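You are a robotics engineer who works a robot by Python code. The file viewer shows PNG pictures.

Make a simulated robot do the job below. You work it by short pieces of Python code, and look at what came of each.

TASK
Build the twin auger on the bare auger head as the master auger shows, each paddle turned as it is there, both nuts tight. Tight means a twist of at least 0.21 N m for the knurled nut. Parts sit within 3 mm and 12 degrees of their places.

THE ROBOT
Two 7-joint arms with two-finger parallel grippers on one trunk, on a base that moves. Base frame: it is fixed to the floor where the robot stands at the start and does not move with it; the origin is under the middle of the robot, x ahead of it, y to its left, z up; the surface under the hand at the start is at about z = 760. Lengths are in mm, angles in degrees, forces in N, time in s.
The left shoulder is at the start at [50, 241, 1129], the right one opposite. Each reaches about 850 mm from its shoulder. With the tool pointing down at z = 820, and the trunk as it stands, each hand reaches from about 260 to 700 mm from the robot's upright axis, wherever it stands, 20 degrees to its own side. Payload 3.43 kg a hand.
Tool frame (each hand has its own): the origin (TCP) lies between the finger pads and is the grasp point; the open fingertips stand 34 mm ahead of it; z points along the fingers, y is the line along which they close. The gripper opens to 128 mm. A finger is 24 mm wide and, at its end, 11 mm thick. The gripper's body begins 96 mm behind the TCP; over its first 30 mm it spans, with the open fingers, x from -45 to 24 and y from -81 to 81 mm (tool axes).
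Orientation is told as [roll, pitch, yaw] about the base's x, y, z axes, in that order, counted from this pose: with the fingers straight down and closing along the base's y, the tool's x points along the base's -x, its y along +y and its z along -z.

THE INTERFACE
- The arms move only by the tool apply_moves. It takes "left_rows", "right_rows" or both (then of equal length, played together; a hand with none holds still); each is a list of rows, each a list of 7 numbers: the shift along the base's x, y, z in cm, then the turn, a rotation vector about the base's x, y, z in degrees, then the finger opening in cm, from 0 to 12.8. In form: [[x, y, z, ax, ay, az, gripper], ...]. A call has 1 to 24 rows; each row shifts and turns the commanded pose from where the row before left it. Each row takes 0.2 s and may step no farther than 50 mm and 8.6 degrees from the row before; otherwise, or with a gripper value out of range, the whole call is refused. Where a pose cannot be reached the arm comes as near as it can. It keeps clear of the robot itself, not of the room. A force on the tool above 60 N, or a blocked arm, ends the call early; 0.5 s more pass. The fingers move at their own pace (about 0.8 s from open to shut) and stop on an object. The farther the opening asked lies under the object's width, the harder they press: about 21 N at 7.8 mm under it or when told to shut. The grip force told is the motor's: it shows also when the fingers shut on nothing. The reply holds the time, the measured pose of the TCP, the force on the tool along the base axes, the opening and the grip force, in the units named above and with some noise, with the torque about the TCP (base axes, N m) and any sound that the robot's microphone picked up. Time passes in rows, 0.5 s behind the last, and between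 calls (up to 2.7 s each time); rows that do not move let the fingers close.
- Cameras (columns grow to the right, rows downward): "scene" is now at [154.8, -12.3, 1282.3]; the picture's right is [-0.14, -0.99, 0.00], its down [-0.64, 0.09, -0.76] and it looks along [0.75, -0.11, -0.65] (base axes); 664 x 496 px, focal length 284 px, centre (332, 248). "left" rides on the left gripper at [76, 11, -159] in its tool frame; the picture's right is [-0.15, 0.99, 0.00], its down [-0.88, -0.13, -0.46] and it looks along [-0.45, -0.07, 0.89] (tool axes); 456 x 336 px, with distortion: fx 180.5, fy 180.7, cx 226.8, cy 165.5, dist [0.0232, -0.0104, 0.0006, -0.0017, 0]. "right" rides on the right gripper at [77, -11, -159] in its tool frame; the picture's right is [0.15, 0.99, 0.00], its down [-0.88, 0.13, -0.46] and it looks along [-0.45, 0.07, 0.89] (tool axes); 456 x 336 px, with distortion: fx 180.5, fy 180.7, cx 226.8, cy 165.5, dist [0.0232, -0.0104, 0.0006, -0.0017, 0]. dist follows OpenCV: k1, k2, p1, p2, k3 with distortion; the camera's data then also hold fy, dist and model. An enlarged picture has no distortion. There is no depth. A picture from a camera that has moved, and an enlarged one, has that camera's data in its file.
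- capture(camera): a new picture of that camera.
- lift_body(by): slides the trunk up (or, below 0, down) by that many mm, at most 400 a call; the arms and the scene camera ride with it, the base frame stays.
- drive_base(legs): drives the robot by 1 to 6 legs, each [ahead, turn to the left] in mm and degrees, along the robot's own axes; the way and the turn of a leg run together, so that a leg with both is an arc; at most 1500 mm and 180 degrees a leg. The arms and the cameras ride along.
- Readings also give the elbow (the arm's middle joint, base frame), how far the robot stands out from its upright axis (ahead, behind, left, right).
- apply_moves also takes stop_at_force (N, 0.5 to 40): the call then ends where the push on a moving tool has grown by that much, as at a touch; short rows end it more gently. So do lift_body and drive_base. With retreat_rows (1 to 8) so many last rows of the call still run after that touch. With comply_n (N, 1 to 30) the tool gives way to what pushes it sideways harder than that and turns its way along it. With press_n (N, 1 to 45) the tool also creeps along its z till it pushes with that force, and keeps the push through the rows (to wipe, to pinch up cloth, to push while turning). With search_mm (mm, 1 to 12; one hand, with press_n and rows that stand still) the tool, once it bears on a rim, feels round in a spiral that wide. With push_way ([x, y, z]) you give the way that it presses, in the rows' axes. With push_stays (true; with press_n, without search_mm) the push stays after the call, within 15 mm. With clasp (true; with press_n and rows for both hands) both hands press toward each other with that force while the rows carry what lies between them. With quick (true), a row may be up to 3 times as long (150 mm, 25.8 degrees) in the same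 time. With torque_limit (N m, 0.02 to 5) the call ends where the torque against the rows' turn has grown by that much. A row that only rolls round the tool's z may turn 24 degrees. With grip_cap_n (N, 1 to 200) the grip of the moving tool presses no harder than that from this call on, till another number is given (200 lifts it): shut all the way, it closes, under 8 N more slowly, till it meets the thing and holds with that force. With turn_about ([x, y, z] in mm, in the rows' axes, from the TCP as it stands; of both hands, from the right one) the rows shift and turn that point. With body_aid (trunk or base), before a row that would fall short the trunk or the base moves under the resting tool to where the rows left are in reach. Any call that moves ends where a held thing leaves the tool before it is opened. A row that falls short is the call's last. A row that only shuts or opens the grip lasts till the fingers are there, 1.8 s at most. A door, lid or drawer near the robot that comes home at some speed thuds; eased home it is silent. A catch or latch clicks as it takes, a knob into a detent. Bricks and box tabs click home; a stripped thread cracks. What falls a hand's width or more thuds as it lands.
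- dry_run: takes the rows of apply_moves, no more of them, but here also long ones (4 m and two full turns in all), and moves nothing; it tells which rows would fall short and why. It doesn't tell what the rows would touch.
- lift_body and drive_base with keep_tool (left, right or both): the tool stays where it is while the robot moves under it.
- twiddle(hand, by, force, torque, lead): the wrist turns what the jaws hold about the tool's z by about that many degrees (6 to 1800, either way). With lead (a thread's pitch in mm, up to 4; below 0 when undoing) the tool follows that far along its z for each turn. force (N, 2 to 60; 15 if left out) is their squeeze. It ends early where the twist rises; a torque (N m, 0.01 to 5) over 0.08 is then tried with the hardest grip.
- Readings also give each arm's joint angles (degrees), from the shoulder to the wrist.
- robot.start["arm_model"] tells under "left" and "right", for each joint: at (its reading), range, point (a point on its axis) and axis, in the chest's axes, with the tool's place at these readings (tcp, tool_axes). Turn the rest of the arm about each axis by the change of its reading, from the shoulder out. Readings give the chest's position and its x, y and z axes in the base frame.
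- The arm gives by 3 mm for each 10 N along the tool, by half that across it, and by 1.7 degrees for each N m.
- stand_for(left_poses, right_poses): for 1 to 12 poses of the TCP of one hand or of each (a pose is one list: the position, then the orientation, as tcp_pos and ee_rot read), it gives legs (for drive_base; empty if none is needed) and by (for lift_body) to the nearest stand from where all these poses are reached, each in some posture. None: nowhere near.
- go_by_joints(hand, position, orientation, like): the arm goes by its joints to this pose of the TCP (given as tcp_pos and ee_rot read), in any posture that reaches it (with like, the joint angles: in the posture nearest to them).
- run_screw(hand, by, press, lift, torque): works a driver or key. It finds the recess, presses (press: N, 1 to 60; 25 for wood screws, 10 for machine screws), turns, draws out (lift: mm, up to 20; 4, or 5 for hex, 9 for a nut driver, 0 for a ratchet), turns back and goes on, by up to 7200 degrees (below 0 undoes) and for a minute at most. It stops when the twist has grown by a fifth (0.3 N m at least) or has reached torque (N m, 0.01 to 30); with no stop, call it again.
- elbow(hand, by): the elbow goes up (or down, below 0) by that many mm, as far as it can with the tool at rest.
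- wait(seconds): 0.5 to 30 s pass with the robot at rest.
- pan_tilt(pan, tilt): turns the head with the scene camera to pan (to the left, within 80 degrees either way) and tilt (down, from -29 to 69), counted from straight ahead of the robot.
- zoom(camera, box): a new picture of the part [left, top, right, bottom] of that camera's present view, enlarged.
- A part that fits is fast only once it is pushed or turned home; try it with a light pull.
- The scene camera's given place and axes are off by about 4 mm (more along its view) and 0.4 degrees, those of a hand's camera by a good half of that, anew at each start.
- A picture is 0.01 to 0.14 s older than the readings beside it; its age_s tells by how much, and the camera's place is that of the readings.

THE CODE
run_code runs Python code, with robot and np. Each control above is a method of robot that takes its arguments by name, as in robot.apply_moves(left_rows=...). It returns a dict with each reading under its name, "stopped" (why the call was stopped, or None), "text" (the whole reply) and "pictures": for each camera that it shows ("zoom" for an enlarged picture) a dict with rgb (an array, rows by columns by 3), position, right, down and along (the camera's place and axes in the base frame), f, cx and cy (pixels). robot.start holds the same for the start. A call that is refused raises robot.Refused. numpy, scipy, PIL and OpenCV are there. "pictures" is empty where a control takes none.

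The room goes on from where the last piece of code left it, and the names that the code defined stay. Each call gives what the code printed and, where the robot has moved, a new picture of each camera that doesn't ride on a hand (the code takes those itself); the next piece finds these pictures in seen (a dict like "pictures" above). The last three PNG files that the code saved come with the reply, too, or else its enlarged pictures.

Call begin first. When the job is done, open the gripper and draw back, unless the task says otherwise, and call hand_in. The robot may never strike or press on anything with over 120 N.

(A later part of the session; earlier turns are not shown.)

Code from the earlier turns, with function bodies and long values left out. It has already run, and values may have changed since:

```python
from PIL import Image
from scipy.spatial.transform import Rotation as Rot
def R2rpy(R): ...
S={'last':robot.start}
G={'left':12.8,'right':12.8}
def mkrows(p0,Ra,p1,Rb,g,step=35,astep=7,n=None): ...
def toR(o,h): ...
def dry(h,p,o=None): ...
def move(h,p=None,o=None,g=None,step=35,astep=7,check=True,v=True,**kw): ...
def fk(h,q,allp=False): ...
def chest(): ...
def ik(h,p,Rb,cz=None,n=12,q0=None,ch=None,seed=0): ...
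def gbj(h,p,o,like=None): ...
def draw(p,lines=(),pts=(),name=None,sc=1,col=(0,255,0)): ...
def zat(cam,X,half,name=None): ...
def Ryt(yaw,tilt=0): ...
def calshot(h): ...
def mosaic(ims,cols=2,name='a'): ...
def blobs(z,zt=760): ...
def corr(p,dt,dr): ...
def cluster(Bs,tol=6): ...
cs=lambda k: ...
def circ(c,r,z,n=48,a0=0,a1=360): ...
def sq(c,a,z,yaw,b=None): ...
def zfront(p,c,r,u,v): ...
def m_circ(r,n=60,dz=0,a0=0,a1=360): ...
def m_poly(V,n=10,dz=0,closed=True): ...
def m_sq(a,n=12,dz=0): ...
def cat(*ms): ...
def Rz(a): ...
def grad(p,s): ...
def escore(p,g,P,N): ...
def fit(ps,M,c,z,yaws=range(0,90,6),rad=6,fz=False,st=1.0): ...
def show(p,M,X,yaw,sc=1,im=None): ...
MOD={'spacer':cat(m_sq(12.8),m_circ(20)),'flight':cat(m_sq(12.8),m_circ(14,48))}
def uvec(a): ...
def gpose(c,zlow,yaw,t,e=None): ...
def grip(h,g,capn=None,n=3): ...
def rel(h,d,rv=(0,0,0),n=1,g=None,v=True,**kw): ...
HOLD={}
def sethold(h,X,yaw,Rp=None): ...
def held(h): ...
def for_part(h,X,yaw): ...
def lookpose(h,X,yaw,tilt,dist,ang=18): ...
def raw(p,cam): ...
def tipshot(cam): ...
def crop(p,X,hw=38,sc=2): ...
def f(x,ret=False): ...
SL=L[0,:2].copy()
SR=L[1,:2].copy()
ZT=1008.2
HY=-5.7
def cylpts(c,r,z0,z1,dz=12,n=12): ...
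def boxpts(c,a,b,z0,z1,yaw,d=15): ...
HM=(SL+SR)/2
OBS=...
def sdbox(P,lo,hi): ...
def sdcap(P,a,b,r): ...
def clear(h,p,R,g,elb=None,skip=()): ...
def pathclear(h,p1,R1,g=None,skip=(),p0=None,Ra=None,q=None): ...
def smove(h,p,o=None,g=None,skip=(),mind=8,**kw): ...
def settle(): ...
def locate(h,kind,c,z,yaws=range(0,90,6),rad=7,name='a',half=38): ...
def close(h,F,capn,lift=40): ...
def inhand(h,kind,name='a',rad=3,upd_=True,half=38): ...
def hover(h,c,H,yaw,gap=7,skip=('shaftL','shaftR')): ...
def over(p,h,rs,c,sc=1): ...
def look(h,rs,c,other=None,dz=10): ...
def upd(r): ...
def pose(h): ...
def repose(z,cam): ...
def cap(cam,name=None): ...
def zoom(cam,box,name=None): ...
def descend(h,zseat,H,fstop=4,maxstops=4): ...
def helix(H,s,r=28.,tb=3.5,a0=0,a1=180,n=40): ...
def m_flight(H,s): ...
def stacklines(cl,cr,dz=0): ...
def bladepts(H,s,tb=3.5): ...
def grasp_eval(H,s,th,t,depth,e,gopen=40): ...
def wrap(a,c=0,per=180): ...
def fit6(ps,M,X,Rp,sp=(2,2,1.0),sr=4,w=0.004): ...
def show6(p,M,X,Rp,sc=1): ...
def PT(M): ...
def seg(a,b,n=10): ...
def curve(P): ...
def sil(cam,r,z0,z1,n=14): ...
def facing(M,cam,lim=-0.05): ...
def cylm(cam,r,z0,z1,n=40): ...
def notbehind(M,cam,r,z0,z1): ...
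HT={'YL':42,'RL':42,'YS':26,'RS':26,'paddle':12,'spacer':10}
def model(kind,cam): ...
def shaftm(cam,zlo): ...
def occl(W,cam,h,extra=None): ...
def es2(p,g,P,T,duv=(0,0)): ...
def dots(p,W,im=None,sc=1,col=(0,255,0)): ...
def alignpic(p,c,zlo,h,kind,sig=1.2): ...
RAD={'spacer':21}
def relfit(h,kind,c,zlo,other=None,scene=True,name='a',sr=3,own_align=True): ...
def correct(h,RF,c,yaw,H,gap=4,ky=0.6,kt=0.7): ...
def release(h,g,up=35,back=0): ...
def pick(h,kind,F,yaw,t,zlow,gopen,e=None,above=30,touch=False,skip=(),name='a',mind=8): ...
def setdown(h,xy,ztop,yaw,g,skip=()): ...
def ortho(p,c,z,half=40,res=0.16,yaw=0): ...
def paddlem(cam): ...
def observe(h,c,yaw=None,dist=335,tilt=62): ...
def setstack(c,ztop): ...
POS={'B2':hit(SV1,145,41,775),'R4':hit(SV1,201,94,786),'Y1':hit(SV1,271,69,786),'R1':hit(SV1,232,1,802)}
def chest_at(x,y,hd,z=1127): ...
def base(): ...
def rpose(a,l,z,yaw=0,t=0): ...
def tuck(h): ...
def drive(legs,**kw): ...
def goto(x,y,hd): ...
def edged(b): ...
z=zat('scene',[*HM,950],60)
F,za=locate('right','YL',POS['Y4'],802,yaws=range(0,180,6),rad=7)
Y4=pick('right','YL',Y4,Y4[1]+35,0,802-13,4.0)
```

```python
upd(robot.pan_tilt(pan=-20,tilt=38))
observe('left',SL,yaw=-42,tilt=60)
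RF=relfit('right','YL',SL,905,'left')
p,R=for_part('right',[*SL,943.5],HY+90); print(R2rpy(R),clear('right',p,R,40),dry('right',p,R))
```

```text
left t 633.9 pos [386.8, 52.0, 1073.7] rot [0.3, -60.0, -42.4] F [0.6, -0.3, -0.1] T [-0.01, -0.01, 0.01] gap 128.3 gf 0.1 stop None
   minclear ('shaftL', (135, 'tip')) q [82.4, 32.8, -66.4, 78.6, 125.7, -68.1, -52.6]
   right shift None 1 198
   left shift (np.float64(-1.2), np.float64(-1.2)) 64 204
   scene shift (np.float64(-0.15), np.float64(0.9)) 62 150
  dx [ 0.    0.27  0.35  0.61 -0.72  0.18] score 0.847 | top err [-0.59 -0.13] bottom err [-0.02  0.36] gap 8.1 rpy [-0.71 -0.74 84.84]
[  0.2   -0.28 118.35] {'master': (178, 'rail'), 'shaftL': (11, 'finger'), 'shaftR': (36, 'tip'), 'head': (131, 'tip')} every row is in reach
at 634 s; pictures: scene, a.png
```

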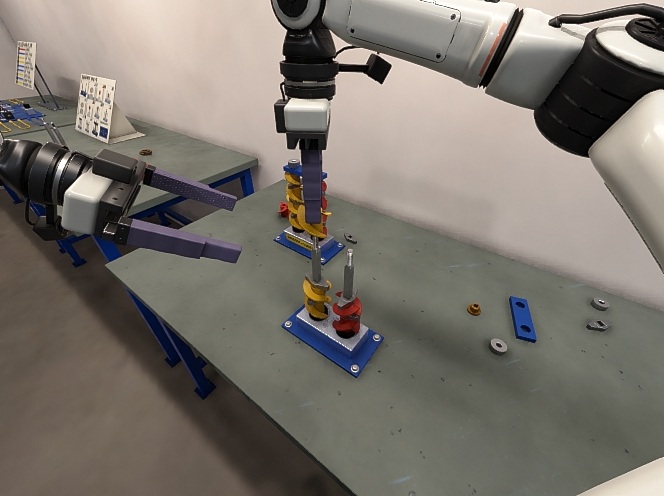

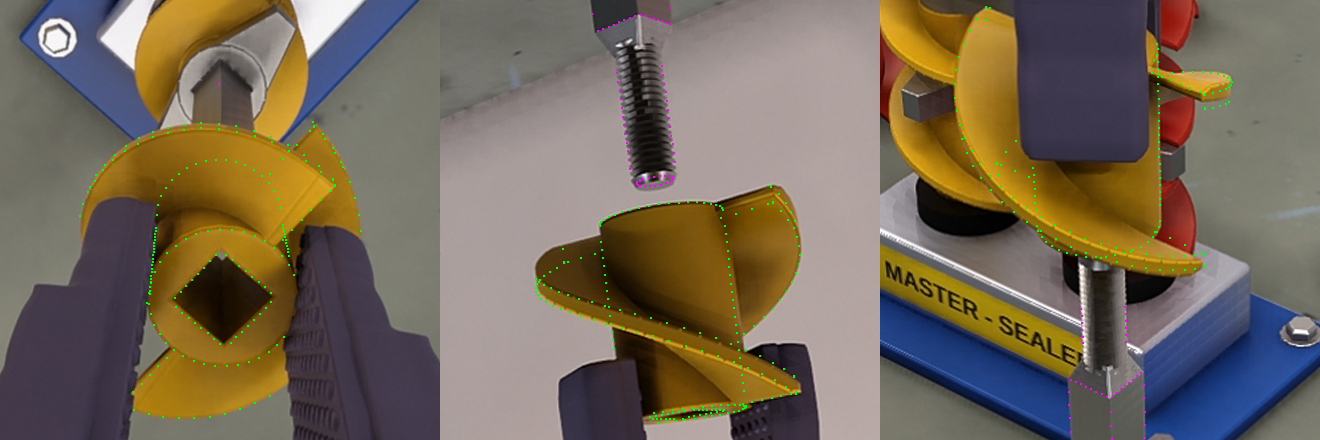

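```python
correct('right',RF,SL,HY+90,42,kt=0.4)
ok=descend('right',943.5,42); print(ok)
if ok:
    release('right',4.0)
    p,R=pose('right'); smove('right',p+[0,0,80],R,mind=3); setstack(SL,944)
    smove('right',[600,-200,1060],Ryt(90,0))
    smove('right',[680,-380,910],Ryt(40,0),g=7)
    smove('right',[815,-578,880],Ryt(-10,5))
    F,za=locate('right','paddle',POS['P5'],772,yaws=range(0,180,6),rad=7); P5=F
```

```text
top 1029.1 bottom 987.1 [506.8  -40.82] F [-0.8, -0.3, 0.0] 
  top 1005.1 bottom 963.1 [507.23 -40.65] F [-0.2, 0.4, 1.0] 
  top 958.9 bottom 916.9 [506.72 -39.69] F [-0.7, 0.4, -0.6] 
  top 952.4 bottom 910.4 [506.95 -40.47] F [0.1, 0.5, 0.4] 
  top 943.7 bottom 901.7 [507.39 -40.04] F [0.5, -0.4, 1.3] STOP
True
right t 646.9 pos [508.0, -39.5, 966.4] rot [0.6, 0.2, 118.2] F [-0.9, -0.6, 0.4] T [0.02, 0.0, 0.03] gap 39.4 gf 0.1 stop None
right t 648.6 pos [507.6, -39.1, 1000.5] rot [0.5, 0.2, 118.2] F [-0.2, 0.2, 0.8] T [0.01, -0.04, 0.01] gap 39.4 gf 0.0 stop None
right t 649.8 pos [506.8, -40.0, 1079.8] rot [0.6, 0.2, 118.2] F [-0.2, 0.3, -0.2] T [0.0, 0.02, 0.01] gap 39.4 gf 0.1 stop None
   minclear ('shaftL', (11, 'finger')) q [113.0, 22.2, -94.3, 67.3, 108.6, -102.6, -20.7]
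right t 651.4 pos [599.3, -201.8, 1061.0] rot [0.0, -0.4, 90.2] F [-1.6, -0.1, 0.7] T [0.01, -0.03, 0.01] gap 39.4 gf 0.1 stop None
   minclear ('shaftR', (30, 'tip')) q [117.5, 54.2, -98.2, 91.7, 106.6, -103.4, -0.7]
right t 653.5 pos [680.0, -380.5, 909.9] rot [0.0, 0.2, 39.8] F [-0.4, -0.1, -0.3] T [0.0, 0.0, -0.02] gap 69.9 gf 0.1 stop None
   minclear ('shaftR', (88, 'tip')) q [105.8, 87.2, -104.1, 102.4, 91.2, -91.7, 26.5]
right t 655.7 pos [814.7, -577.7, 880.2] rot [0.3, -4.7, -10.3] F [0.3, 0.2, -0.3] T [0.0, 0.03, 0.01] gap 69.9 gf 0.1 stop None
   minclear ('head', (216, 'tip')) q [99.4, 95.8, -100.6, 69.2, 87.1, -84.5, 35.1]
fit (array([ 825.31, -582.05,  772.  ]), np.float64(130.84067551035298), np.float64(1.143))
at 656 s; pictures: scene, a.png
```

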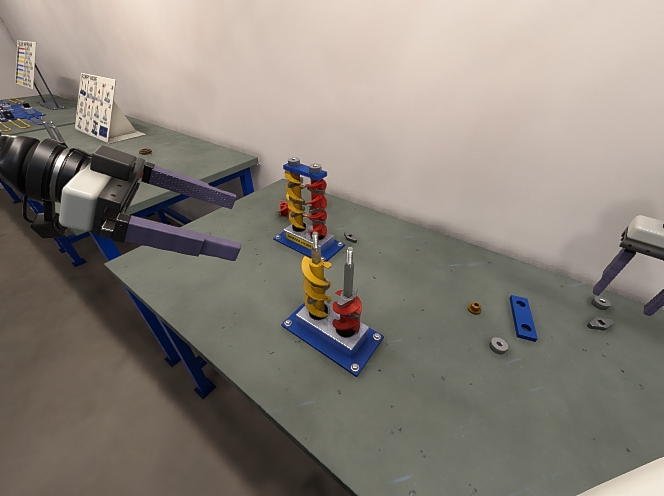

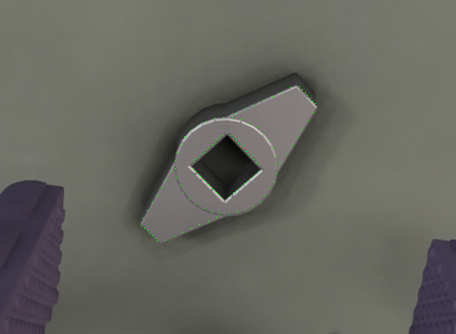

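```python
P5=pick('right','paddle',P5,P5[1]-90,0,761.5,7.0,touch=True)
close('right',P5,14,lift=70)
inhand('right','paddle',name='b')
smove('right',[640,-300,930],Ryt(70,0))
smove('right',[590,-190,1075],Ryt(84,0))
hover('right',SL,12,HY+180)
RF=relfit('right','paddle',SL,950,'left',sr=1.5)
p,R=for_part('right',[*SL,955.5],HY+180); print(R2rpy(R),clear('right',p,R,68),dry('right',p,R))
```

```text
right t 658.2 pos [825.3, -580.9, 836.3] rot [0.2, -0.1, 40.9] F [-0.5, -0.9, -0.7] T [0.01, -0.01, -0.01] gap 69.9 gf 0.1 stop None
   minclear ('head', (429, 'finger')) q [91.4, 88.8, -104.1, 55.9, 97.4, -79.4, -23.4]
  refit [ 0.09 -1.04  0.  ] -0.12351256068822636 0.959
right t 662.3 pos [826.1, -583.0, 796.6] rot [-0.3, 0.4, 40.8] F [0.4, 0.6, -0.2] T [-0.01, 0.02, 0.03] gap 69.9 gf 0.1 stop None
  zlow 761.9
right t 664.5 pos [826.0, -583.0, 796.6] rot [-0.3, 0.4, 40.8] F [0.1, 0.0, 0.3] T [0.0, 0.04, -0.01] gap 55.6 gf 12.2 stop None
right t 667.2 pos [824.5, -582.9, 866.8] rot [-0.3, 0.4, 40.7] F [-0.2, 0.8, -1.2] T [-0.04, -0.01, 0.0] gap 55.6 gf 12.4 stop None
inhand shift (base) [-0.39  0.8   0.  ] tool [-0.22  0.86 -0.01] dyaw 0.11599558107170083 score 0.742
right t 670.1 pos [639.8, -298.9, 931.3] rot [0.1, 0.0, 69.8] F [0.5, 0.6, 0.7] T [-0.07, 0.04, 0.01] gap 55.6 gf 11.7 stop None
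   minclear ('shaftR', (147, 'rail')) q [98.8, 75.8, -94.1, 105.0, 93.3, -93.7, 10.6]
right t 671.8 pos [588.5, -189.9, 1074.4] rot [-0.2, -0.3, 84.0] F [0.4, 0.8, -1.1] T [-0.02, 0.01, -0.01] gap 55.6 gf 12.3 stop None
   minclear ('shaftR', (80, 'tip')) q [112.2, 51.8, -88.7, 90.8, 104.3, -108.2, 8.6]
right t 673.3 pos [506.9, -41.7, 1069.4] rot [-0.2, 0.4, 84.4] F [0.2, 0.6, -1.7] T [0.02, 0.01, 0.0] gap 55.6 gf 12.3 stop None
   minclear ('shaftL', (29, 'tip')) q [108.5, 23.2, -88.4, 69.8, 103.1, -104.5, 15.3]
held [ 507.2   -38.72 1026.58] err [0.28 1.62] [ -0.06  -0.17 174.41]
   right shift None 0 129
   left shift (np.float64(-0.45), np.float64(0.3)) 83 103
   scene shift (np.float64(-0.15), np.float64(0.9)) 65 107
  dx [ 0.1   0.18 -0.29  0.38  0.44 -0.26] score 1.013 | top err [0.39 1.76] bottom err [0.26 1.86] gap 6.2 rpy [ -0.4   -0.65 174.15]
[-0.3   0.38 84.19] {'master': (188, 'rail'), 'shaftL': (4, 'tip'), 'shaftR': (58, 'finger'), 'head': (145, 'tip')} every row is in reach
at 676 s; pictures: scene, b.png, a.png
```

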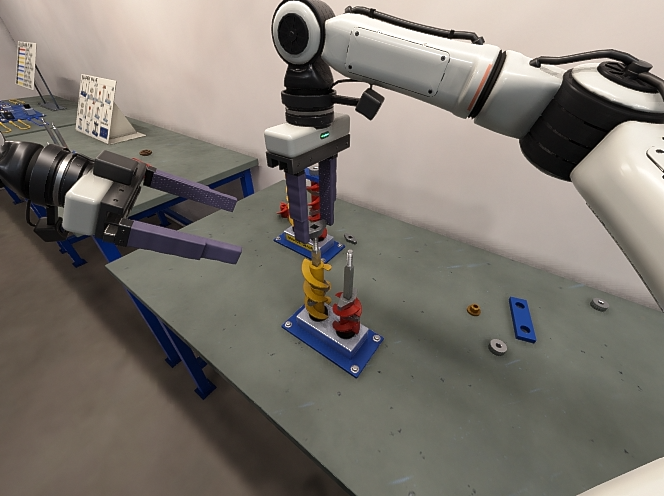

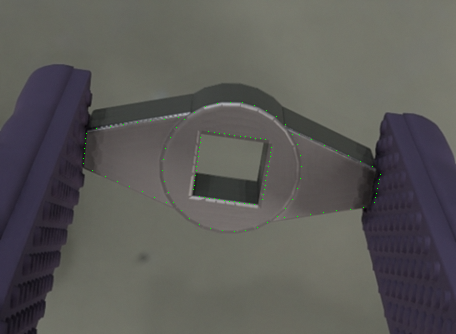

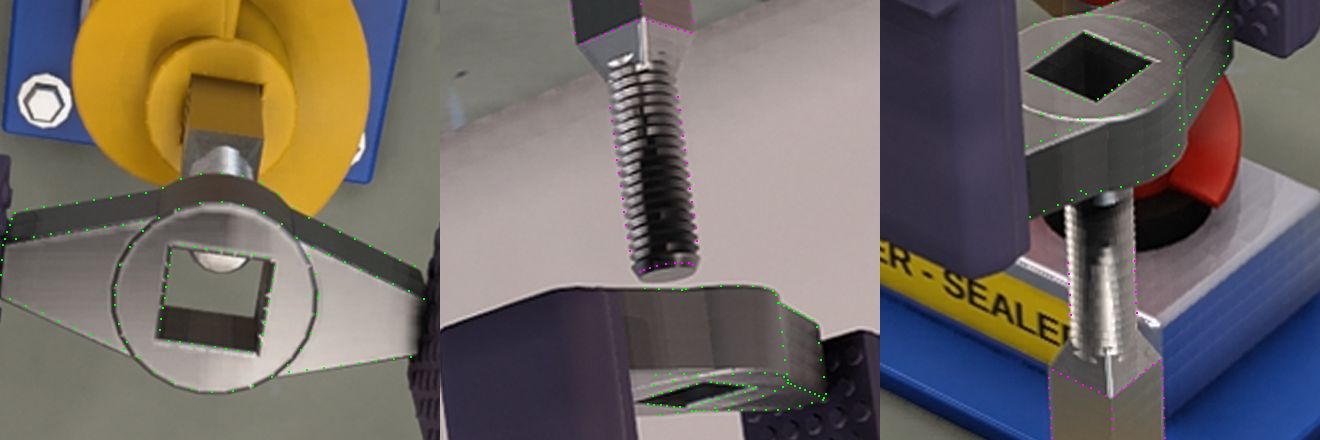

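```python
correct('right',RF,SL,HY+180,12,kt=0.3)
ok=descend('right',955.5,12); print(ok)
if ok:
    release('right',6.8)
    p,R=pose('right'); smove('right',p+[0,0,65],R,mind=3); setstack(SL,956)
    smove('right',[600,-200,1060],Ryt(70,0))
    smove('right',[680,-380,910],Ryt(30,0),g=6)
    smove('right',[885,-586,880],Ryt(-12,18))
    settle(); za=zat('right',POS['N2'],38)
    Image.fromarray(ortho(za,POS['N2'],775,half=30,res=.12)).save('a.png')
```

```text
top 1000.7 bottom 988.7 [507.13 -40.57] F [0.9, 0.1, -0.6] 
  top 975.9 bottom 963.9 [507.05 -40.97] F [-0.7, 0.2, -1.8] 
  top 965.3 bottom 953.3 [507.07 -40.9 ] F [-1.2, 0.6, 0.2] 
  top 956.7 bottom 944.7 [506.78 -40.88] F [-0.3, 0.2, 0.7] STOP
True
right t 685.5 pos [507.9, -41.8, 979.9] rot [-0.7, 0.9, 84.3] F [0.0, -0.3, 0.4] T [-0.03, 0.01, 0.02] gap 67.5 gf 0.0 stop None
right t 687.3 pos [508.2, -40.5, 1014.7] rot [-0.7, 0.9, 84.3] F [-0.2, -0.2, -0.6] T [0.0, -0.02, 0.02] gap 67.5 gf 0.0 stop None
right t 688.3 pos [507.5, -40.1, 1080.8] rot [-0.6, 0.8, 84.3] F [0.6, 0.1, 0.4] T [0.02, -0.03, 0.0] gap 67.5 gf 0.0 stop None
   minclear ('shaftL', (24, 'tip')) q [110.8, 22.1, -89.7, 67.7, 104.6, -105.6, 14.4]
right t 689.9 pos [599.8, -202.5, 1059.5] rot [0.2, -0.3, 70.2] F [1.0, 0.6, 0.0] T [-0.02, 0.0, 0.02] gap 67.5 gf 0.0 stop None
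   minclear ('shaftR', (28, 'tip')) q [110.9, 54.5, -89.1, 91.5, 103.1, -107.1, 20.1]
right t 691.9 pos [680.1, -378.8, 909.7] rot [0.0, 0.3, 30.2] F [-0.1, 0.3, 0.6] T [-0.01, -0.02, -0.01] gap 60.7 gf 0.1 stop None
   minclear ('shaftR', (82, 'finger')) q [98.5, 87.1, -96.2, 102.5, 91.2, -92.3, 36.4]
right t 694.3 pos [885.6, -587.0, 882.1] rot [0.1, -17.8, -12.5] F [-0.6, 0.4, 0.5] T [0.01, -0.02, -0.01] gap 60.7 gf 0.1 stop None
   minclear ('head', (219, 'tip')) q [88.8, 91.5, -93.9, 62.4, 82.0, -70.9, 36.5]
at 695 s; pictures: scene, a.png
```

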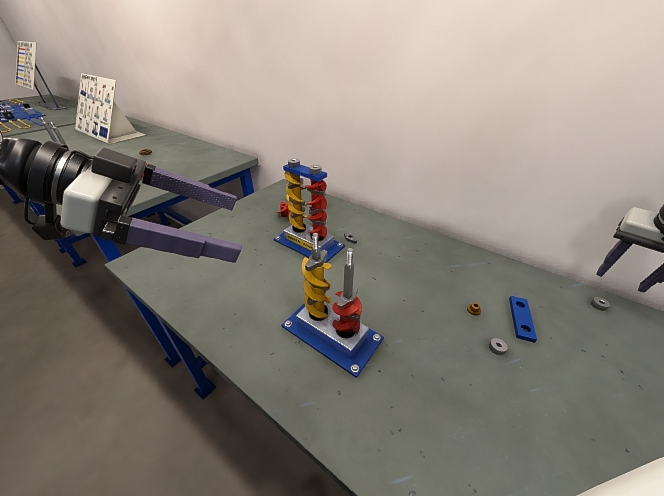

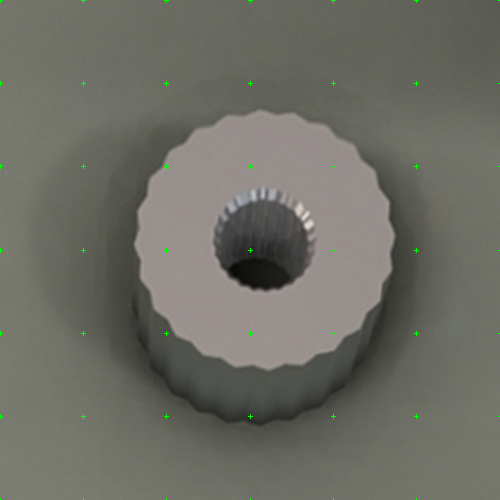

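```python
MOD['nut']=cat(m_circ(15.4,60),m_circ(5.9,24)); HT['nut']=14; RAD['nut']=16
N2=fit(za,MOD['nut'],POS['N2'],774,yaws=[0],rad=4); N2=(N2[0],0.); print(N2)
N2=pick('right','nut',N2,-12,16,761,4.6,e=8,touch=True); N2=(N2[0],0.)
close('right',N2,14,lift=70)
inhand('right','nut',name='b'); sethold('right',held('right')[0],0.)
p,R=for_part('right',[650,-280,880],50); smove('right',p,R)
N2=setdown('right',(640,-270),774,50,4.6); print(N2)
```

```text
(array([ 900.89, -591.21,  774.  ]), 0.0)
right t 695.6 pos [894.9, -590.3, 839.5] rot [0.2, -16.0, -12.0] F [0.2, -0.3, 0.1] T [-0.03, 0.04, -0.01] gap 48.4 gf 0.0 stop None
   minclear ('head', (456, 'cam')) q [83.3, 86.9, -97.5, 53.7, 89.9, -64.3, 31.8]
  refit [0.09 0.44 0.  ] -5.388765496918926 1.246
right t 700.4 pos [894.8, -590.0, 798.0] rot [-0.2, -15.7, -12.0] F [-0.9, 0.5, -0.3] T [-0.02, 0.03, 0.03] gap 46.3 gf 0.1 stop None
  zlow 761.0
right t 702.6 pos [894.5, -590.2, 798.0] rot [0.0, -15.9, -12.0] F [0.4, -0.1, 1.0] T [0.02, 0.01, 0.0] gap 29.3 gf 12.3 stop None
right t 705.1 pos [894.6, -591.6, 867.2] rot [0.0, -15.9, -12.1] F [-0.3, -0.3, 0.5] T [0.0, -0.04, -0.01] gap 29.3 gf 11.7 stop None
inhand shift (base) [0.06 0.55 0.  ] tool [ 0.06  0.55 -0.02] dyaw -5.837748881229353 score 0.975
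right t 708.5 pos [646.0, -284.0, 902.2] rot [0.0, -16.1, 38.2] F [-0.7, 0.2, 0.0] T [-0.02, -0.01, 0.0] gap 29.3 gf 12.0 stop None
   minclear ('shaftR', (136, 'rail')) q [80.4, 82.0, -80.9, 117.3, 76.6, -79.6, 49.3]
right t 709.6 pos [636.4, -273.7, 828.0] rot [0.0, -16.0, 37.6] F [-0.1, -0.3, -0.9] T [-0.03, 0.0, 0.0] gap 29.3 gf 12.3 stop None
   minclear ('head', (98, 'finger')) q [72.0, 78.8, -84.7, 116.7, 68.0, -71.0, 55.2]
right t 713.0 pos [636.1, -273.9, 797.7] rot [0.0, -15.9, 38.0] F [-1.1, -1.1, 0.1] T [-0.01, -0.02, 0.02] gap 29.2 gf 12.3 stop stopped in row 6 (right hand): the force on the tool changed by as much as was asked; the commanded pose now lies on the row's line, as far along as the tool got
  set at [ 640.5  -269.49  773.75]
right t 714.4 pos [636.1, -273.9, 797.7] rot [0.0, -15.9, 38.0] F [-0.1, 0.1, 0.1] T [-0.02, 0.02, 0.0] gap 46.1 gf 0.1 stop None
right t 716.2 pos [635.7, -274.1, 830.2] rot [0.0, -16.0, 38.0] F [0.7, -0.1, 0.7] T [-0.01, 0.0, -0.03] gap 46.1 gf 0.1 stop None
(array([ 640.5 , -269.49,  774.  ]), np.float64(50.17369411971098))
at 716 s; pictures: scene, b.png
```

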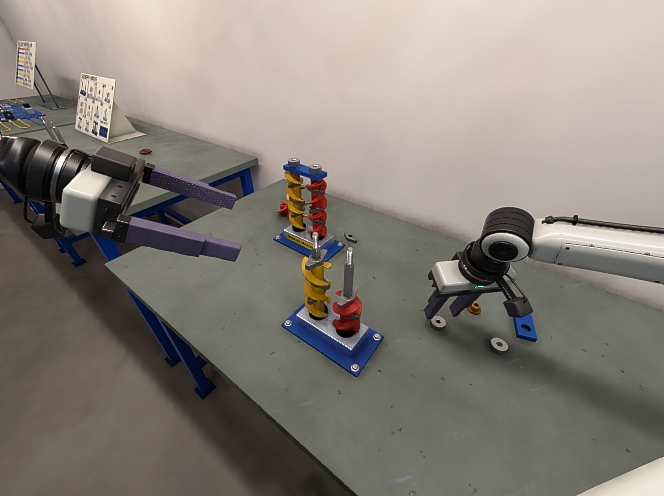

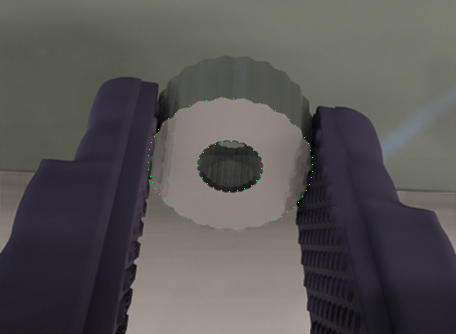

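```python
p,R=pose('right'); smove('right',p+[-20,0,150],R,g=9)
smove('right',[590,-220,1110],Ryt(60,15))
tuck('right'); tuck('left'); print(S['last']['stands out'])
r=goto(128,250,-66); print(edged(base()[0]))
upd(robot.pan_tilt(pan=45,tilt=38));
z=zat('scene',[*HM,950],60); draw(z,[circ(SL,4,ZT),circ(SR,4,ZT),sq(SL,12,975,HY),sq(SR,12,975,HY)],name='b');
```

```text
right t 717.6 pos [616.7, -273.2, 981.0] rot [0.1, -15.7, 38.1] F [0.7, -0.1, 0.3] T [-0.02, 0.04, 0.03] gap 90.2 gf 0.0 stop None
   minclear ('head', (73, 'finger')) q [85.1, 78.1, -68.7, 119.9, 84.6, -95.5, 53.3]
right t 719.1 pos [589.6, -220.0, 1109.0] rot [-0.2, -15.1, 60.2] F [0.4, -0.7, -0.4] T [0.03, 0.0, 0.02] gap 90.2 gf 0.0 stop None
   minclear ('shaftR', (96, 'tip')) q [104.4, 62.1, -68.0, 104.8, 97.1, -109.4, 35.5]
right t 720.1 pos [534.7, -143.8, 1120.2] rot [-0.1, -19.8, 71.2] F [-0.6, -0.8, -0.1] T [0.05, 0.03, -0.01] gap 90.2 gf 0.0 stop None
   minclear ('shaftR', (76, 'tip')) q [105.1, 50.7, -68.4, 104.1, 96.4, -103.5, 35.6]
left t 722.9 pos [174.2, 147.4, 1119.9] rot [-0.2, -19.9, 31.6] F [0.9, -0.7, 0.0] T [-0.02, 0.0, 0.01] gap 128.3 gf 0.0 stop None
   minclear ('shaftL', (134, 'tip')) q [117.0, 53.9, -84.3, 104.4, 102.1, -95.3, 33.6]
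[518.0, 280.0, 544.0, 540.0]
[63.6, -366.3, 83.6] None [61.1, -366.9, 1130.8] []
[132.6, 245.8, 83.6] None [129.7, 246.2, 1132.2] []
edge distance 209.31144186236858
[125.2, 247.1, -66.7] None [129.7, 246.6, 1132.2] []
216.80396875474838
at 737 s; pictures: scene, b.png
```

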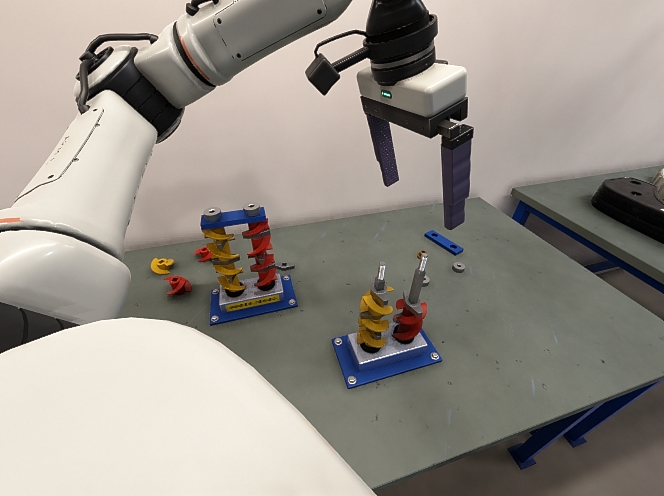

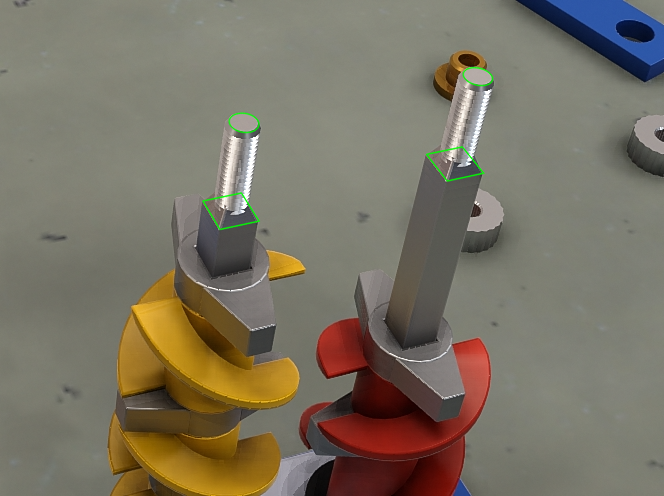

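```python
def drypath(h,wps):
    p,R=pose(h); rows=[]
    for q,Rq in wps:
        rows+=mkrows(p,R,q,Rq,G[h],n=max(1,24//len(wps))); p,R=np.array(q,float),Rq
    return robot.dry_run(**{h+'_rows':rows})['text']
print(pose('left')[0],R2rpy(pose('left')[1]),S['last']['left_joint angles'])
print(drypath('left',[([680,20,1080],Ryt(-50,20)),([830,170,1075],Ryt(-25,20)),([850,320,1040],Ryt(-10,10)),([842,322,890],Ryt(-10,0))]))
print(drypath('left',[([620,60,1050],Ryt(-50,20)),([660,200,1000],Ryt(-25,20)),([740,340,900],Ryt(-10,10)),([842,322,890],Ryt(-10,0))]))
```

```text
[ 530.98  -94.32 1120.48] [ -0.2  -20.02 -86.41] [116.8, 53.7, -84.2, 104.3, 102.0, -95.3, 33.5]
every row is in reach
every row is in reach
at 737 s; pictures: scene
```

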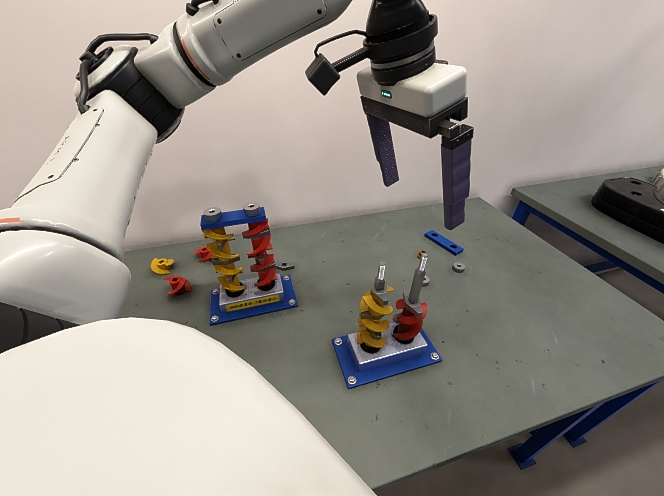

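```python
smove('left',[680,20,1085],Ryt(-50,20),g=6)
smove('left',[830,170,1085],Ryt(-25,20))
smove('left',[850,320,1040],Ryt(-20,10))
smove('left',[842,322,895],Ryt(-25,0)); print(S['last']['left_elbow'])
F,za=locate('left','RL',POS['R1'],802,yaws=range(0,180,6),rad=6); R1=F
for yaw in [wrap(F[1]-215,-60),wrap(F[1]-215,60)]:
    p,R=gpose(F[0],789,yaw,0); print(yaw,clear('left',p,R,40),dry('left',p,R)[:100])
```

```text
left t 738.7 pos [679.7, 21.0, 1086.2] rot [0.1, -20.1, -50.0] F [0.8, 0.1, 0.6] T [0.01, 0.01, -0.02] gap 85.9 gf 0.0 stop None
   minclear ('master', (44, 'tip')) q [115.3, 77.9, -83.9, 111.2, 90.7, -103.8, 48.5]
left t 740.8 pos [829.1, 169.6, 1085.8] rot [-0.2, -19.6, -25.1] F [0.1, 0.4, 0.0] T [0.0, -0.04, 0.0] gap 60.1 gf 0.0 stop None
   minclear ('master', (34, 'tip')) q [113.1, 94.7, -77.5, 96.8, 78.3, -110.4, 37.5]
left t 742.4 pos [851.7, 319.1, 1038.9] rot [0.2, -10.3, -19.9] F [0.0, -0.9, -0.3] T [0.02, -0.03, 0.0] gap 60.1 gf 0.2 stop None
   minclear ('master', (55, 'tip')) q [97.5, 111.5, -68.9, 89.6, 82.1, -108.6, 21.7]
left t 744.0 pos [842.2, 323.3, 894.6] rot [0.2, 0.1, -25.3] F [0.3, -0.3, -0.5] T [0.0, 0.03, 0.03] gap 60.1 gf 0.1 stop None
   minclear ('master', (51, 'rail')) q [87.9, 112.2, -89.5, 86.2, 90.8, -88.7, 15.5]
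[602.1, 503.5, 1137.6]
fit (array([840.65, 317.69, 802.  ]), np.float64(67.59353927280898), np.float64(1.095))
-147.40646072719102 {'master': (57, 'tip'), 'shaftL': (403, 'body'), 'shaftR': (458, 'body'), 'head': (382, 'body')} every row is in reach
32.59353927280898 {'master': (33, 'cam'), 'shaftL': (353, 'cam'), 'shaftR': (419, 'cam'), 'head': (356, 'cam')} every row is in reach
at 745 s; pictures: scene, a.png
```

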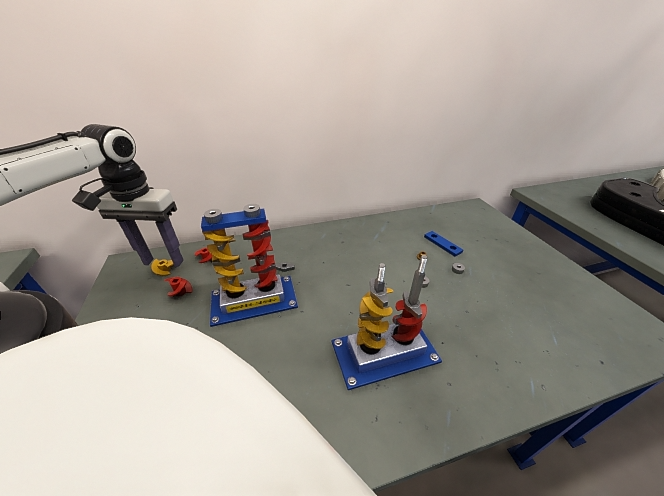

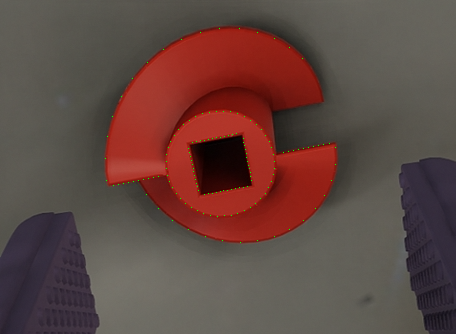

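```python
LOAD={'left':None,'right':None}
_clear0=clear
def clear(h,p,R,g,elb=None,skip=()):
    out=_clear0(h,p,R,g,elb,skip)
    if LOAD[h]:
        rr,H=LOAD[h]; X=p+R@HOLD[h][0]; Rp=R@HOLD[h][1]
        for k in out:
            Q=(OBS[k]-X)@Rp; a=np.hypot(Q[:,0],Q[:,1])-rr; b=np.abs(Q[:,2]+H/2)-H/2
            d=(np.hypot(np.maximum(a,0),np.maximum(b,0))+np.minimum(np.maximum(a,b),0)).min()
            if d<out[k][0]: out[k]=(round(float(d)),'load')
    return out
def release(h,g,up=35):
    grip(h,g,n=4); LOAD[h]=None; r=rel(h,[0,0,up],n=int(up/7)+1,stop_at_force=5)
    if r['stopped']: raise RuntimeError('stop on withdrawal')
smove('left',[842,322,895],Ryt(-90,0))
R1=pick('left','RL',R1,wrap(R1[1]-215,-120),0,802-13,4.0)
close('left',R1,14,lift=70); LOAD['left']=(29,42)
inhand('left','RL',name='b')
def lean(R,az,t): return Rot.from_rotvec(t*uvec(az-90),degrees=True).as_matrix()@R
Rv=pose('left')[1]
wps=[([860,320,1060],lean(Rv,0,10)),([850,170,1115],lean(Rv,-20,22)),([690,10,1115],lean(Rv,-45,22)),([520,-105,1105],Ryt(-131,0))]
print(drypath('left',wps))
```

```text
left t 746.9 pos [842.8, 321.1, 895.0] rot [-0.2, 0.1, -90.2] F [-0.5, 0.2, 0.5] T [0.02, 0.02, 0.02] gap 60.1 gf 0.1 stop None
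   minclear ('master', (50, 'rail')) q [86.6, 111.9, -88.6, 86.1, 91.4, -88.5, -49.3]
left t 749.2 pos [842.8, 317.0, 866.3] rot [-0.2, 0.2, -147.2] F [0.6, 0.3, 0.4] T [0.01, -0.02, 0.02] gap 40.3 gf 0.0 stop None
   minclear ('master', (67, 'body')) q [86.3, 111.3, -93.7, 86.5, 91.6, -83.0, -105.4]
  refit [1.37 0.59 0.  ] -1.9606195393868688 1.135
left t 753.5 pos [843.3, 319.4, 822.4] rot [-0.1, 0.2, -147.5] F [-0.5, 0.7, -0.2] T [0.05, 0.01, 0.03] gap 40.3 gf 0.0 stop None
  zlow 789.4
left t 755.5 pos [843.3, 319.4, 822.3] rot [-0.1, 0.2, -147.5] F [0.3, 0.1, -0.4] T [0.0, 0.02, 0.0] gap 26.0 gf 12.3 stop None
left t 758.0 pos [841.8, 318.7, 892.5] rot [-0.1, 0.2, -147.4] F [-0.1, -0.9, 0.1] T [-0.02, 0.02, 0.0] gap 26.0 gf 12.4 stop None
inhand shift (base) [-0.45  0.43  0.  ] tool [-0.15 -0.6   0.  ] dyaw -0.4325874685898725 score 1.013
every row is in reach
at 759 s; pictures: scene, b.png
```

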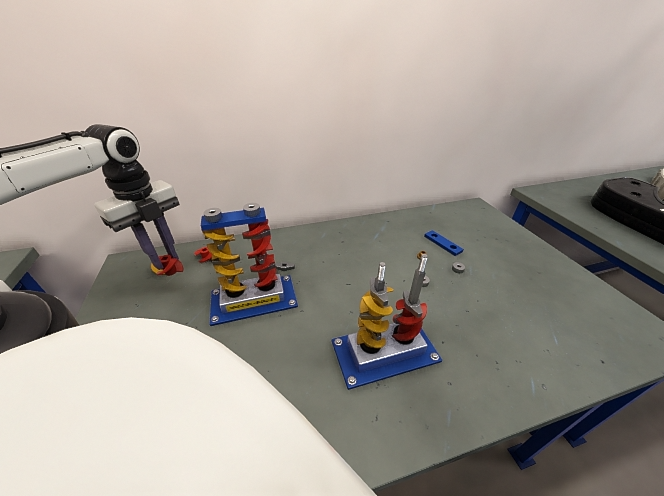

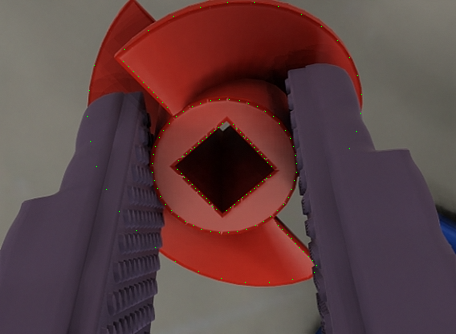

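```python
def follow(h,wps,**kw):
    for p,R in wps: smove(h,p,R,**kw)
follow('left',wps)
hover('left',SR,42,HY-90)
upd(robot.pan_tilt(pan=22,tilt=38))
observe('right',SR,yaw=32,tilt=60)
RF=relfit('left','RL',SR,905,'right')
p,R=for_part('left',[*SR,943.5],HY-90); print(R2rpy(R),_clear0('left',p,R,40),dry('left',p,R))
```

```text
left t 760.0 pos [861.0, 320.3, 1060.4] rot [5.7, 8.2, -147.1] F [-0.9, 0.7, -1.3] T [-0.01, 0.05, 0.01] gap 26.0 gf 11.6 stop None
   minclear ('master', (73, 'body')) q [80.2, 109.9, -55.5, 85.4, 84.6, -107.9, -106.6]
left t 761.5 pos [849.6, 170.4, 1115.6] rot [17.6, 13.8, -145.3] F [-0.1, 0.2, 0.4] T [0.0, 0.0, -0.01] gap 26.0 gf 12.3 stop None
   minclear ('master', (80, 'load')) q [34.7, 100.9, -6.3, 91.6, 84.0, -102.7, -86.4]
left t 763.4 pos [689.3, 10.8, 1112.0] rot [21.4, 4.3, -146.5] F [-0.1, -0.6, 0.0] T [0.01, -0.01, -0.02] gap 26.0 gf 12.2 stop None
   minclear ('master', (34, 'load')) q [-5.4, 119.8, 23.8, 106.6, 107.6, -81.5, -54.1]
left t 765.2 pos [522.1, -105.9, 1105.4] rot [0.0, 0.1, -131.1] F [-0.1, 0.4, -0.1] T [-0.02, 0.0, 0.03] gap 26.0 gf 12.1 stop None
   minclear ('shaftR', (34, 'load')) q [-41.8, 146.9, 55.9, 84.1, 128.5, -91.7, -25.1]
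Traceback (most recent call last):
  File "code86", line 5, in <module>
    hover('left',SR,42,HY-90)
    ~~~~~^^^^^^^^^^^^^^^^^^^^
  File "code35", line 3, in hover
    p,R=for_part(h,[*c,ZT+H+gap+18],yaw); smove(h,p,R,mind=8)
                                          ~~~~~^^^^^^^^^^^^^^
  File "code33", line 46, in smove
    r=move(h,p,R,g=g,v=False,**kw); brief(r,h); print('   minclear',m,'q',r[h+'_joint angles']); return r
  File "code9", line 22, in move
    if not t.startswith('every row is in reach'): raise RuntimeError(t)
                                                  ^^^^^^^^^^^^^^^^^^^^^
RuntimeError: left hand would fall short: row 23, 24 (row 23: joint 1, 7 at its end (1 is at the shoulder); short by 1.0 mm and 7.0 degrees; another posture of the arm reaches the last pose; with body_aid the robot looks for a place from which the rows are in reach)
at 765 s; pictures: scene
```

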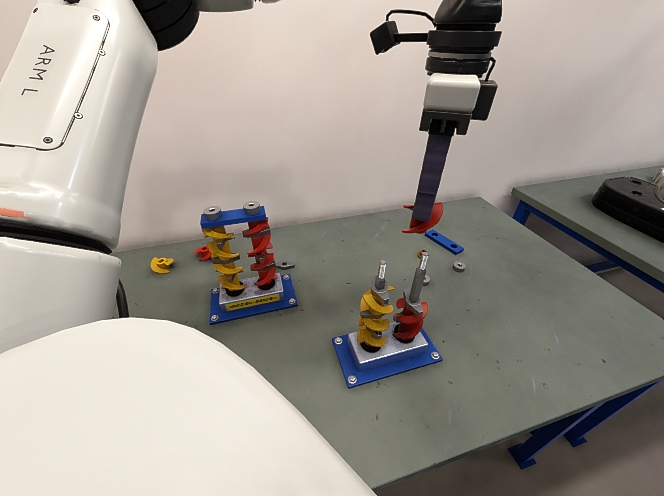

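```python
def nyaw(h,yaw,per=180):
    return wrap(yaw,Rot.from_matrix(held(h)[1]).as_euler('xyz',degrees=True)[2],per)
yw=nyaw('left',HY+90); print(yw,S['last']['left_elbow'])
print(drypath('left',[for_part('left',[*SR,1057],yw),for_part('left',[*SR,943],yw)]))
for z in (1057,943):
    for s in ik('left',*for_part('left',[*SR,z],yw),n=14): print(z,s)
```

```text
84.3 [586.0, 185.1, 1321.2]
every row is in reach
1057 (16.2, array([ 122.,   37., -102.,   87.,  115.,  -99.,  -12.]), array([ 615.,  160., 1261.]))
1057 (8.3, array([ 132.,   34., -117.,   87.,  -56.,   91.,  164.]), array([ 598.,  171., 1298.]))
1057 (1.0, array([-48., 146.,  63.,  87., 124., -91., -16.]), array([ 598.,  171., 1298.]))
943 (25.0, array([ 107.,   41., -100.,   97.,  103.,  -90.,   -7.]), array([ 638.,  154., 1197.]))
943 (20.4, array([101.,  42., -92.,  97.,  99., -95.,  -7.]), array([ 641.,  151., 1174.]))
943 (1.8, array([ 117.,   39., -114.,   97.,  -70.,   82.,  170.]), array([ 627.,  158., 1235.]))
at 765 s; pictures: scene
```

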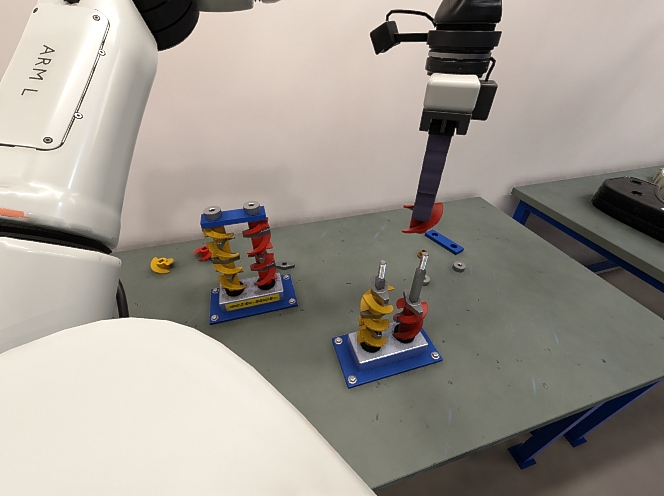

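```python
hover('left',SR,42,yw); print(S['last']['left_joint angles'])
upd(robot.pan_tilt(pan=22,tilt=38))
observe('right',SR,yaw=32,tilt=60)
RF=relfit('left','RL',SR,905,'right')
p,R=for_part('left',[*SR,943.5],yw); print(R2rpy(R),_clear0('left',p,R,40),dry('left',p,R))
```

```text
left t 765.9 pos [500.6, -111.0, 1097.9] rot [-0.2, 0.1, -127.9] F [0.6, 0.6, -0.9] T [-0.02, 0.0, 0.0] gap 26.0 gf 12.8 stop None
   minclear ('shaftR', (25, 'load')) q [-46.6, 146.9, 62.8, 85.0, 125.3, -93.1, -17.2]
held [ 499.09 -112.9  1058.07] err [-0.73 -1.1 ] [ 0.11 -0.16 84.5 ]
[-47.6, 146.4, 61.8, 87.3, 124.4, -90.8, -16.5]
right t 772.2 pos [364.9, -182.3, 1073.8] rot [-0.1, -60.1, 32.2] F [0.0, 0.4, -0.3] T [0.04, 0.0, -0.02] gap 127.7 gf 0.0 stop None
   minclear ('shaftR', (134, 'tip')) q [74.9, 24.7, -55.3, 83.9, 114.3, -72.0, -44.8]
   left shift None 1 195
   right shift (np.float64(0.45), np.float64(0.6)) 65 205
   scene shift (np.float64(-0.0), np.float64(-0.0)) 61 130
  dx [0.51 0.23 0.54 0.36 0.3  1.42] score 0.789 | top err [-0.71  0.36] bottom err [-0.99  0.72] gap 8.4 rpy [ 0.42 -0.47 85.93]
[  -0.19    0.18 -128.36] {'master': (220, 'cam'), 'shaftL': (16, 'finger'), 'shaftR': (11, 'finger'), 'head': (131, 'tip')} every row is in reach
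at 773 s; pictures: scene, a.png
```

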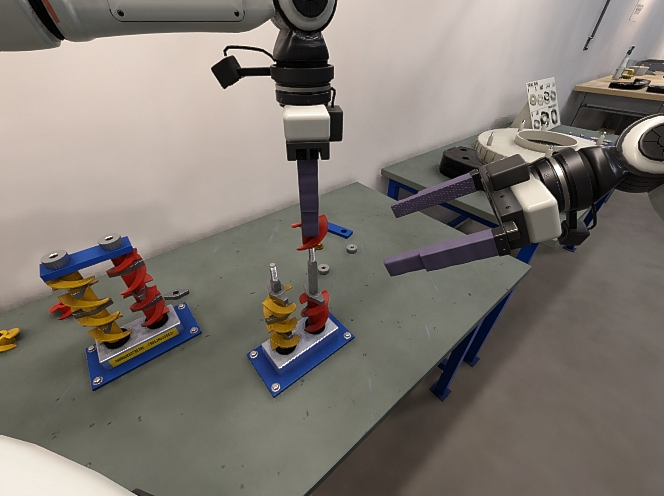

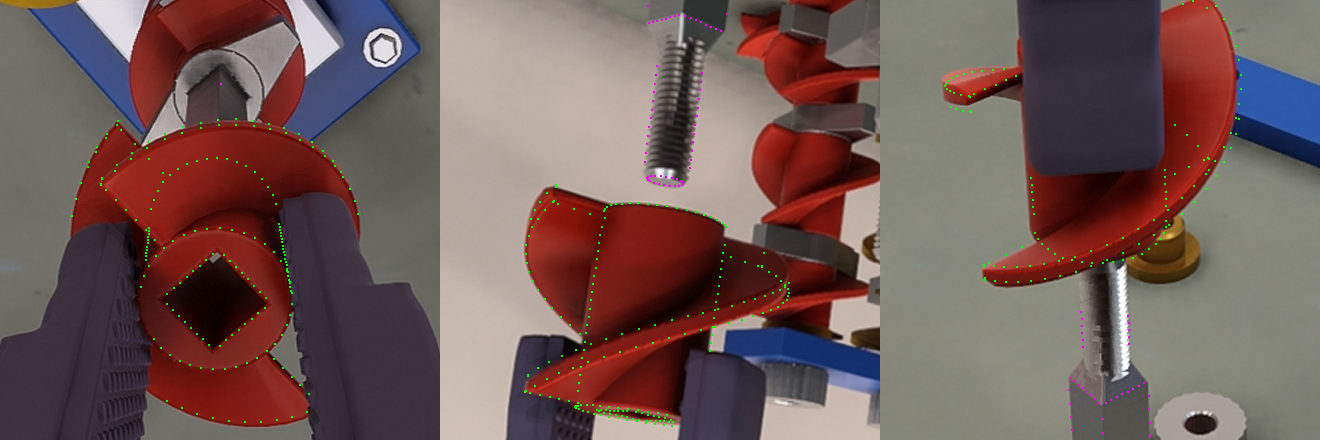

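```python
correct('left',RF,SR,yw,42,kt=0.4)
ok=descend('left',943.5,42); print(ok,S['last']['left_joint angles'])
if ok:
    release('left',4.0)
    p,R=pose('left'); smove('left',p+[0,0,90],R,mind=3); setstack(SR,944)
    wps=[([690,10,1095],Ryt(-70,20)),([850,170,1090],Ryt(-35,20)),([930,350,1020],Ryt(-10,15)),([945,360,880],Ryt(-10,8))]
    print(drypath('left',wps))
```

```text
top 1029.8 bottom 987.8 [ 500.7  -111.22] F [0.2, 0.1, -0.7] 
  top 1006.6 bottom 964.6 [ 500.24 -111.83] F [-1.1, 0.8, 0.2] 
  top 961.1 bottom 919.1 [ 498.97 -112.48] F [-0.2, 0.4, 0.1] 
  top 951.1 bottom 909.1 [ 500.25 -112.58] F [-1.4, 0.6, -0.3] 
  top 943.3 bottom 901.3 [ 500.93 -111.85] F [0.3, 0.1, 0.1] STOP
True [-57.2, 143.6, 57.6, 97.1, 114.7, -76.8, -12.7]
left t 785.2 pos [500.3, -111.6, 963.5] rot [0.1, 0.2, -129.7] F [0.6, -0.8, 0.3] T [0.02, -0.04, 0.01] gap 39.6 gf 0.1 stop None
left t 787.0 pos [501.9, -111.2, 999.3] rot [0.1, 0.2, -129.7] F [0.6, 0.2, -0.3] T [-0.02, -0.01, -0.01] gap 39.6 gf 0.1 stop None
left t 788.0 pos [500.4, -112.0, 1089.0] rot [0.1, 0.2, -129.7] F [-0.2, 0.6, 0.3] T [0.02, 0.0, -0.01] gap 39.6 gf 0.1 stop None
   minclear ('shaftR', (11, 'tip')) q [-46.9, 146.6, 62.3, 86.7, 124.5, -91.6, -18.1]
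every row is in reach
at 788 s; pictures: scene
```

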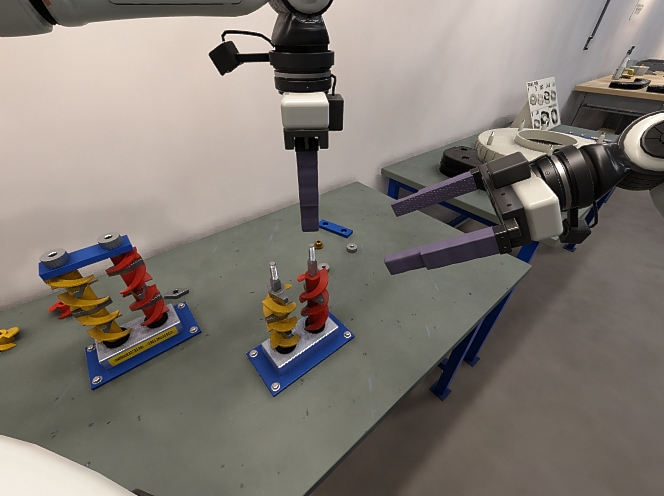

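```python
def armclear(h):
    p,R=pose(h); e=np.array(S['last'][h+'_elbow']); P=OBS['master']; c,C=chest(); sh=c+C@np.array([50,241 if h=='left' else -241,0])
    print('   elbow',e,'forearm clear %.0f upper %.0f'%(sdcap(P,p-236*R[:,2],e,58).min(),sdcap(P,sh,e,70).min()))
upd(robot.pan_tilt(pan=65,tilt=35))
follow('left',wps,g=6); armclear('left')
F,za=locate('left','YS',POS['Y1'],786,yaws=range(0,180,6),rad=6); Y1=F
for yaw in [wrap(F[1]+37,-90),wrap(F[1]+37,90)]:
    p,R=gpose(F[0],778,yaw,0); print(yaw,clear('left',p,R,40),dry('left',p,R)[:200])
```

```text
left t 791.7 pos [689.1, 11.6, 1095.2] rot [-0.1, -20.0, -69.7] F [-0.5, 0.1, -0.2] T [0.01, 0.01, 0.02] gap 59.6 gf 0.1 stop None
   minclear ('shaftL', (47, 'tip')) q [-25.5, 104.4, 51.3, 104.5, 102.1, -91.8, 22.6]
left t 793.7 pos [852.2, 171.7, 1089.8] rot [0.1, -20.0, -35.3] F [-0.2, -0.3, 0.4] T [0.0, -0.01, -0.01] gap 59.6 gf 0.0 stop None
   minclear ('master', (44, 'tip')) q [-11.8, 85.4, 52.5, 90.1, 74.4, -112.3, 21.7]
left t 795.5 pos [931.3, 350.9, 1021.8] rot [0.1, -15.1, -10.1] F [-0.2, 0.4, -0.4] T [-0.02, -0.04, 0.0] gap 59.6 gf 0.1 stop None
   minclear ('master', (82, 'tip')) q [-25.5, 74.6, 75.6, 71.9, 50.6, -113.9, 10.6]
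left t 796.9 pos [945.3, 359.5, 879.3] rot [0.2, -8.0, -10.0] F [-0.5, 0.1, 1.0] T [0.04, 0.02, -0.03] gap 59.6 gf 0.0 stop None
   minclear ('master', (138, 'rail')) q [-26.1, 69.6, 57.8, 60.7, 56.8, -97.4, 8.5]
   elbow [ 630.7  441.8 1045.4] forearm clear 150 upper 185
fit (array([949.59, 358.31, 786.  ]), np.float64(31.814120122207516), np.float64(1.144))
-111.1858798777925 {'master': (152, 'finger'), 'shaftL': (497, 'body'), 'shaftR': (555, 'body'), 'head': (465, 'body')} every row is in reach
68.81412012220751 {'master': (124, 'cam'), 'shaftL': (454, 'cam'), 'shaftR': (509, 'cam'), 'head': (439, 'cam')} every row is in reach
at 797 s; pictures: scene, a.png
```

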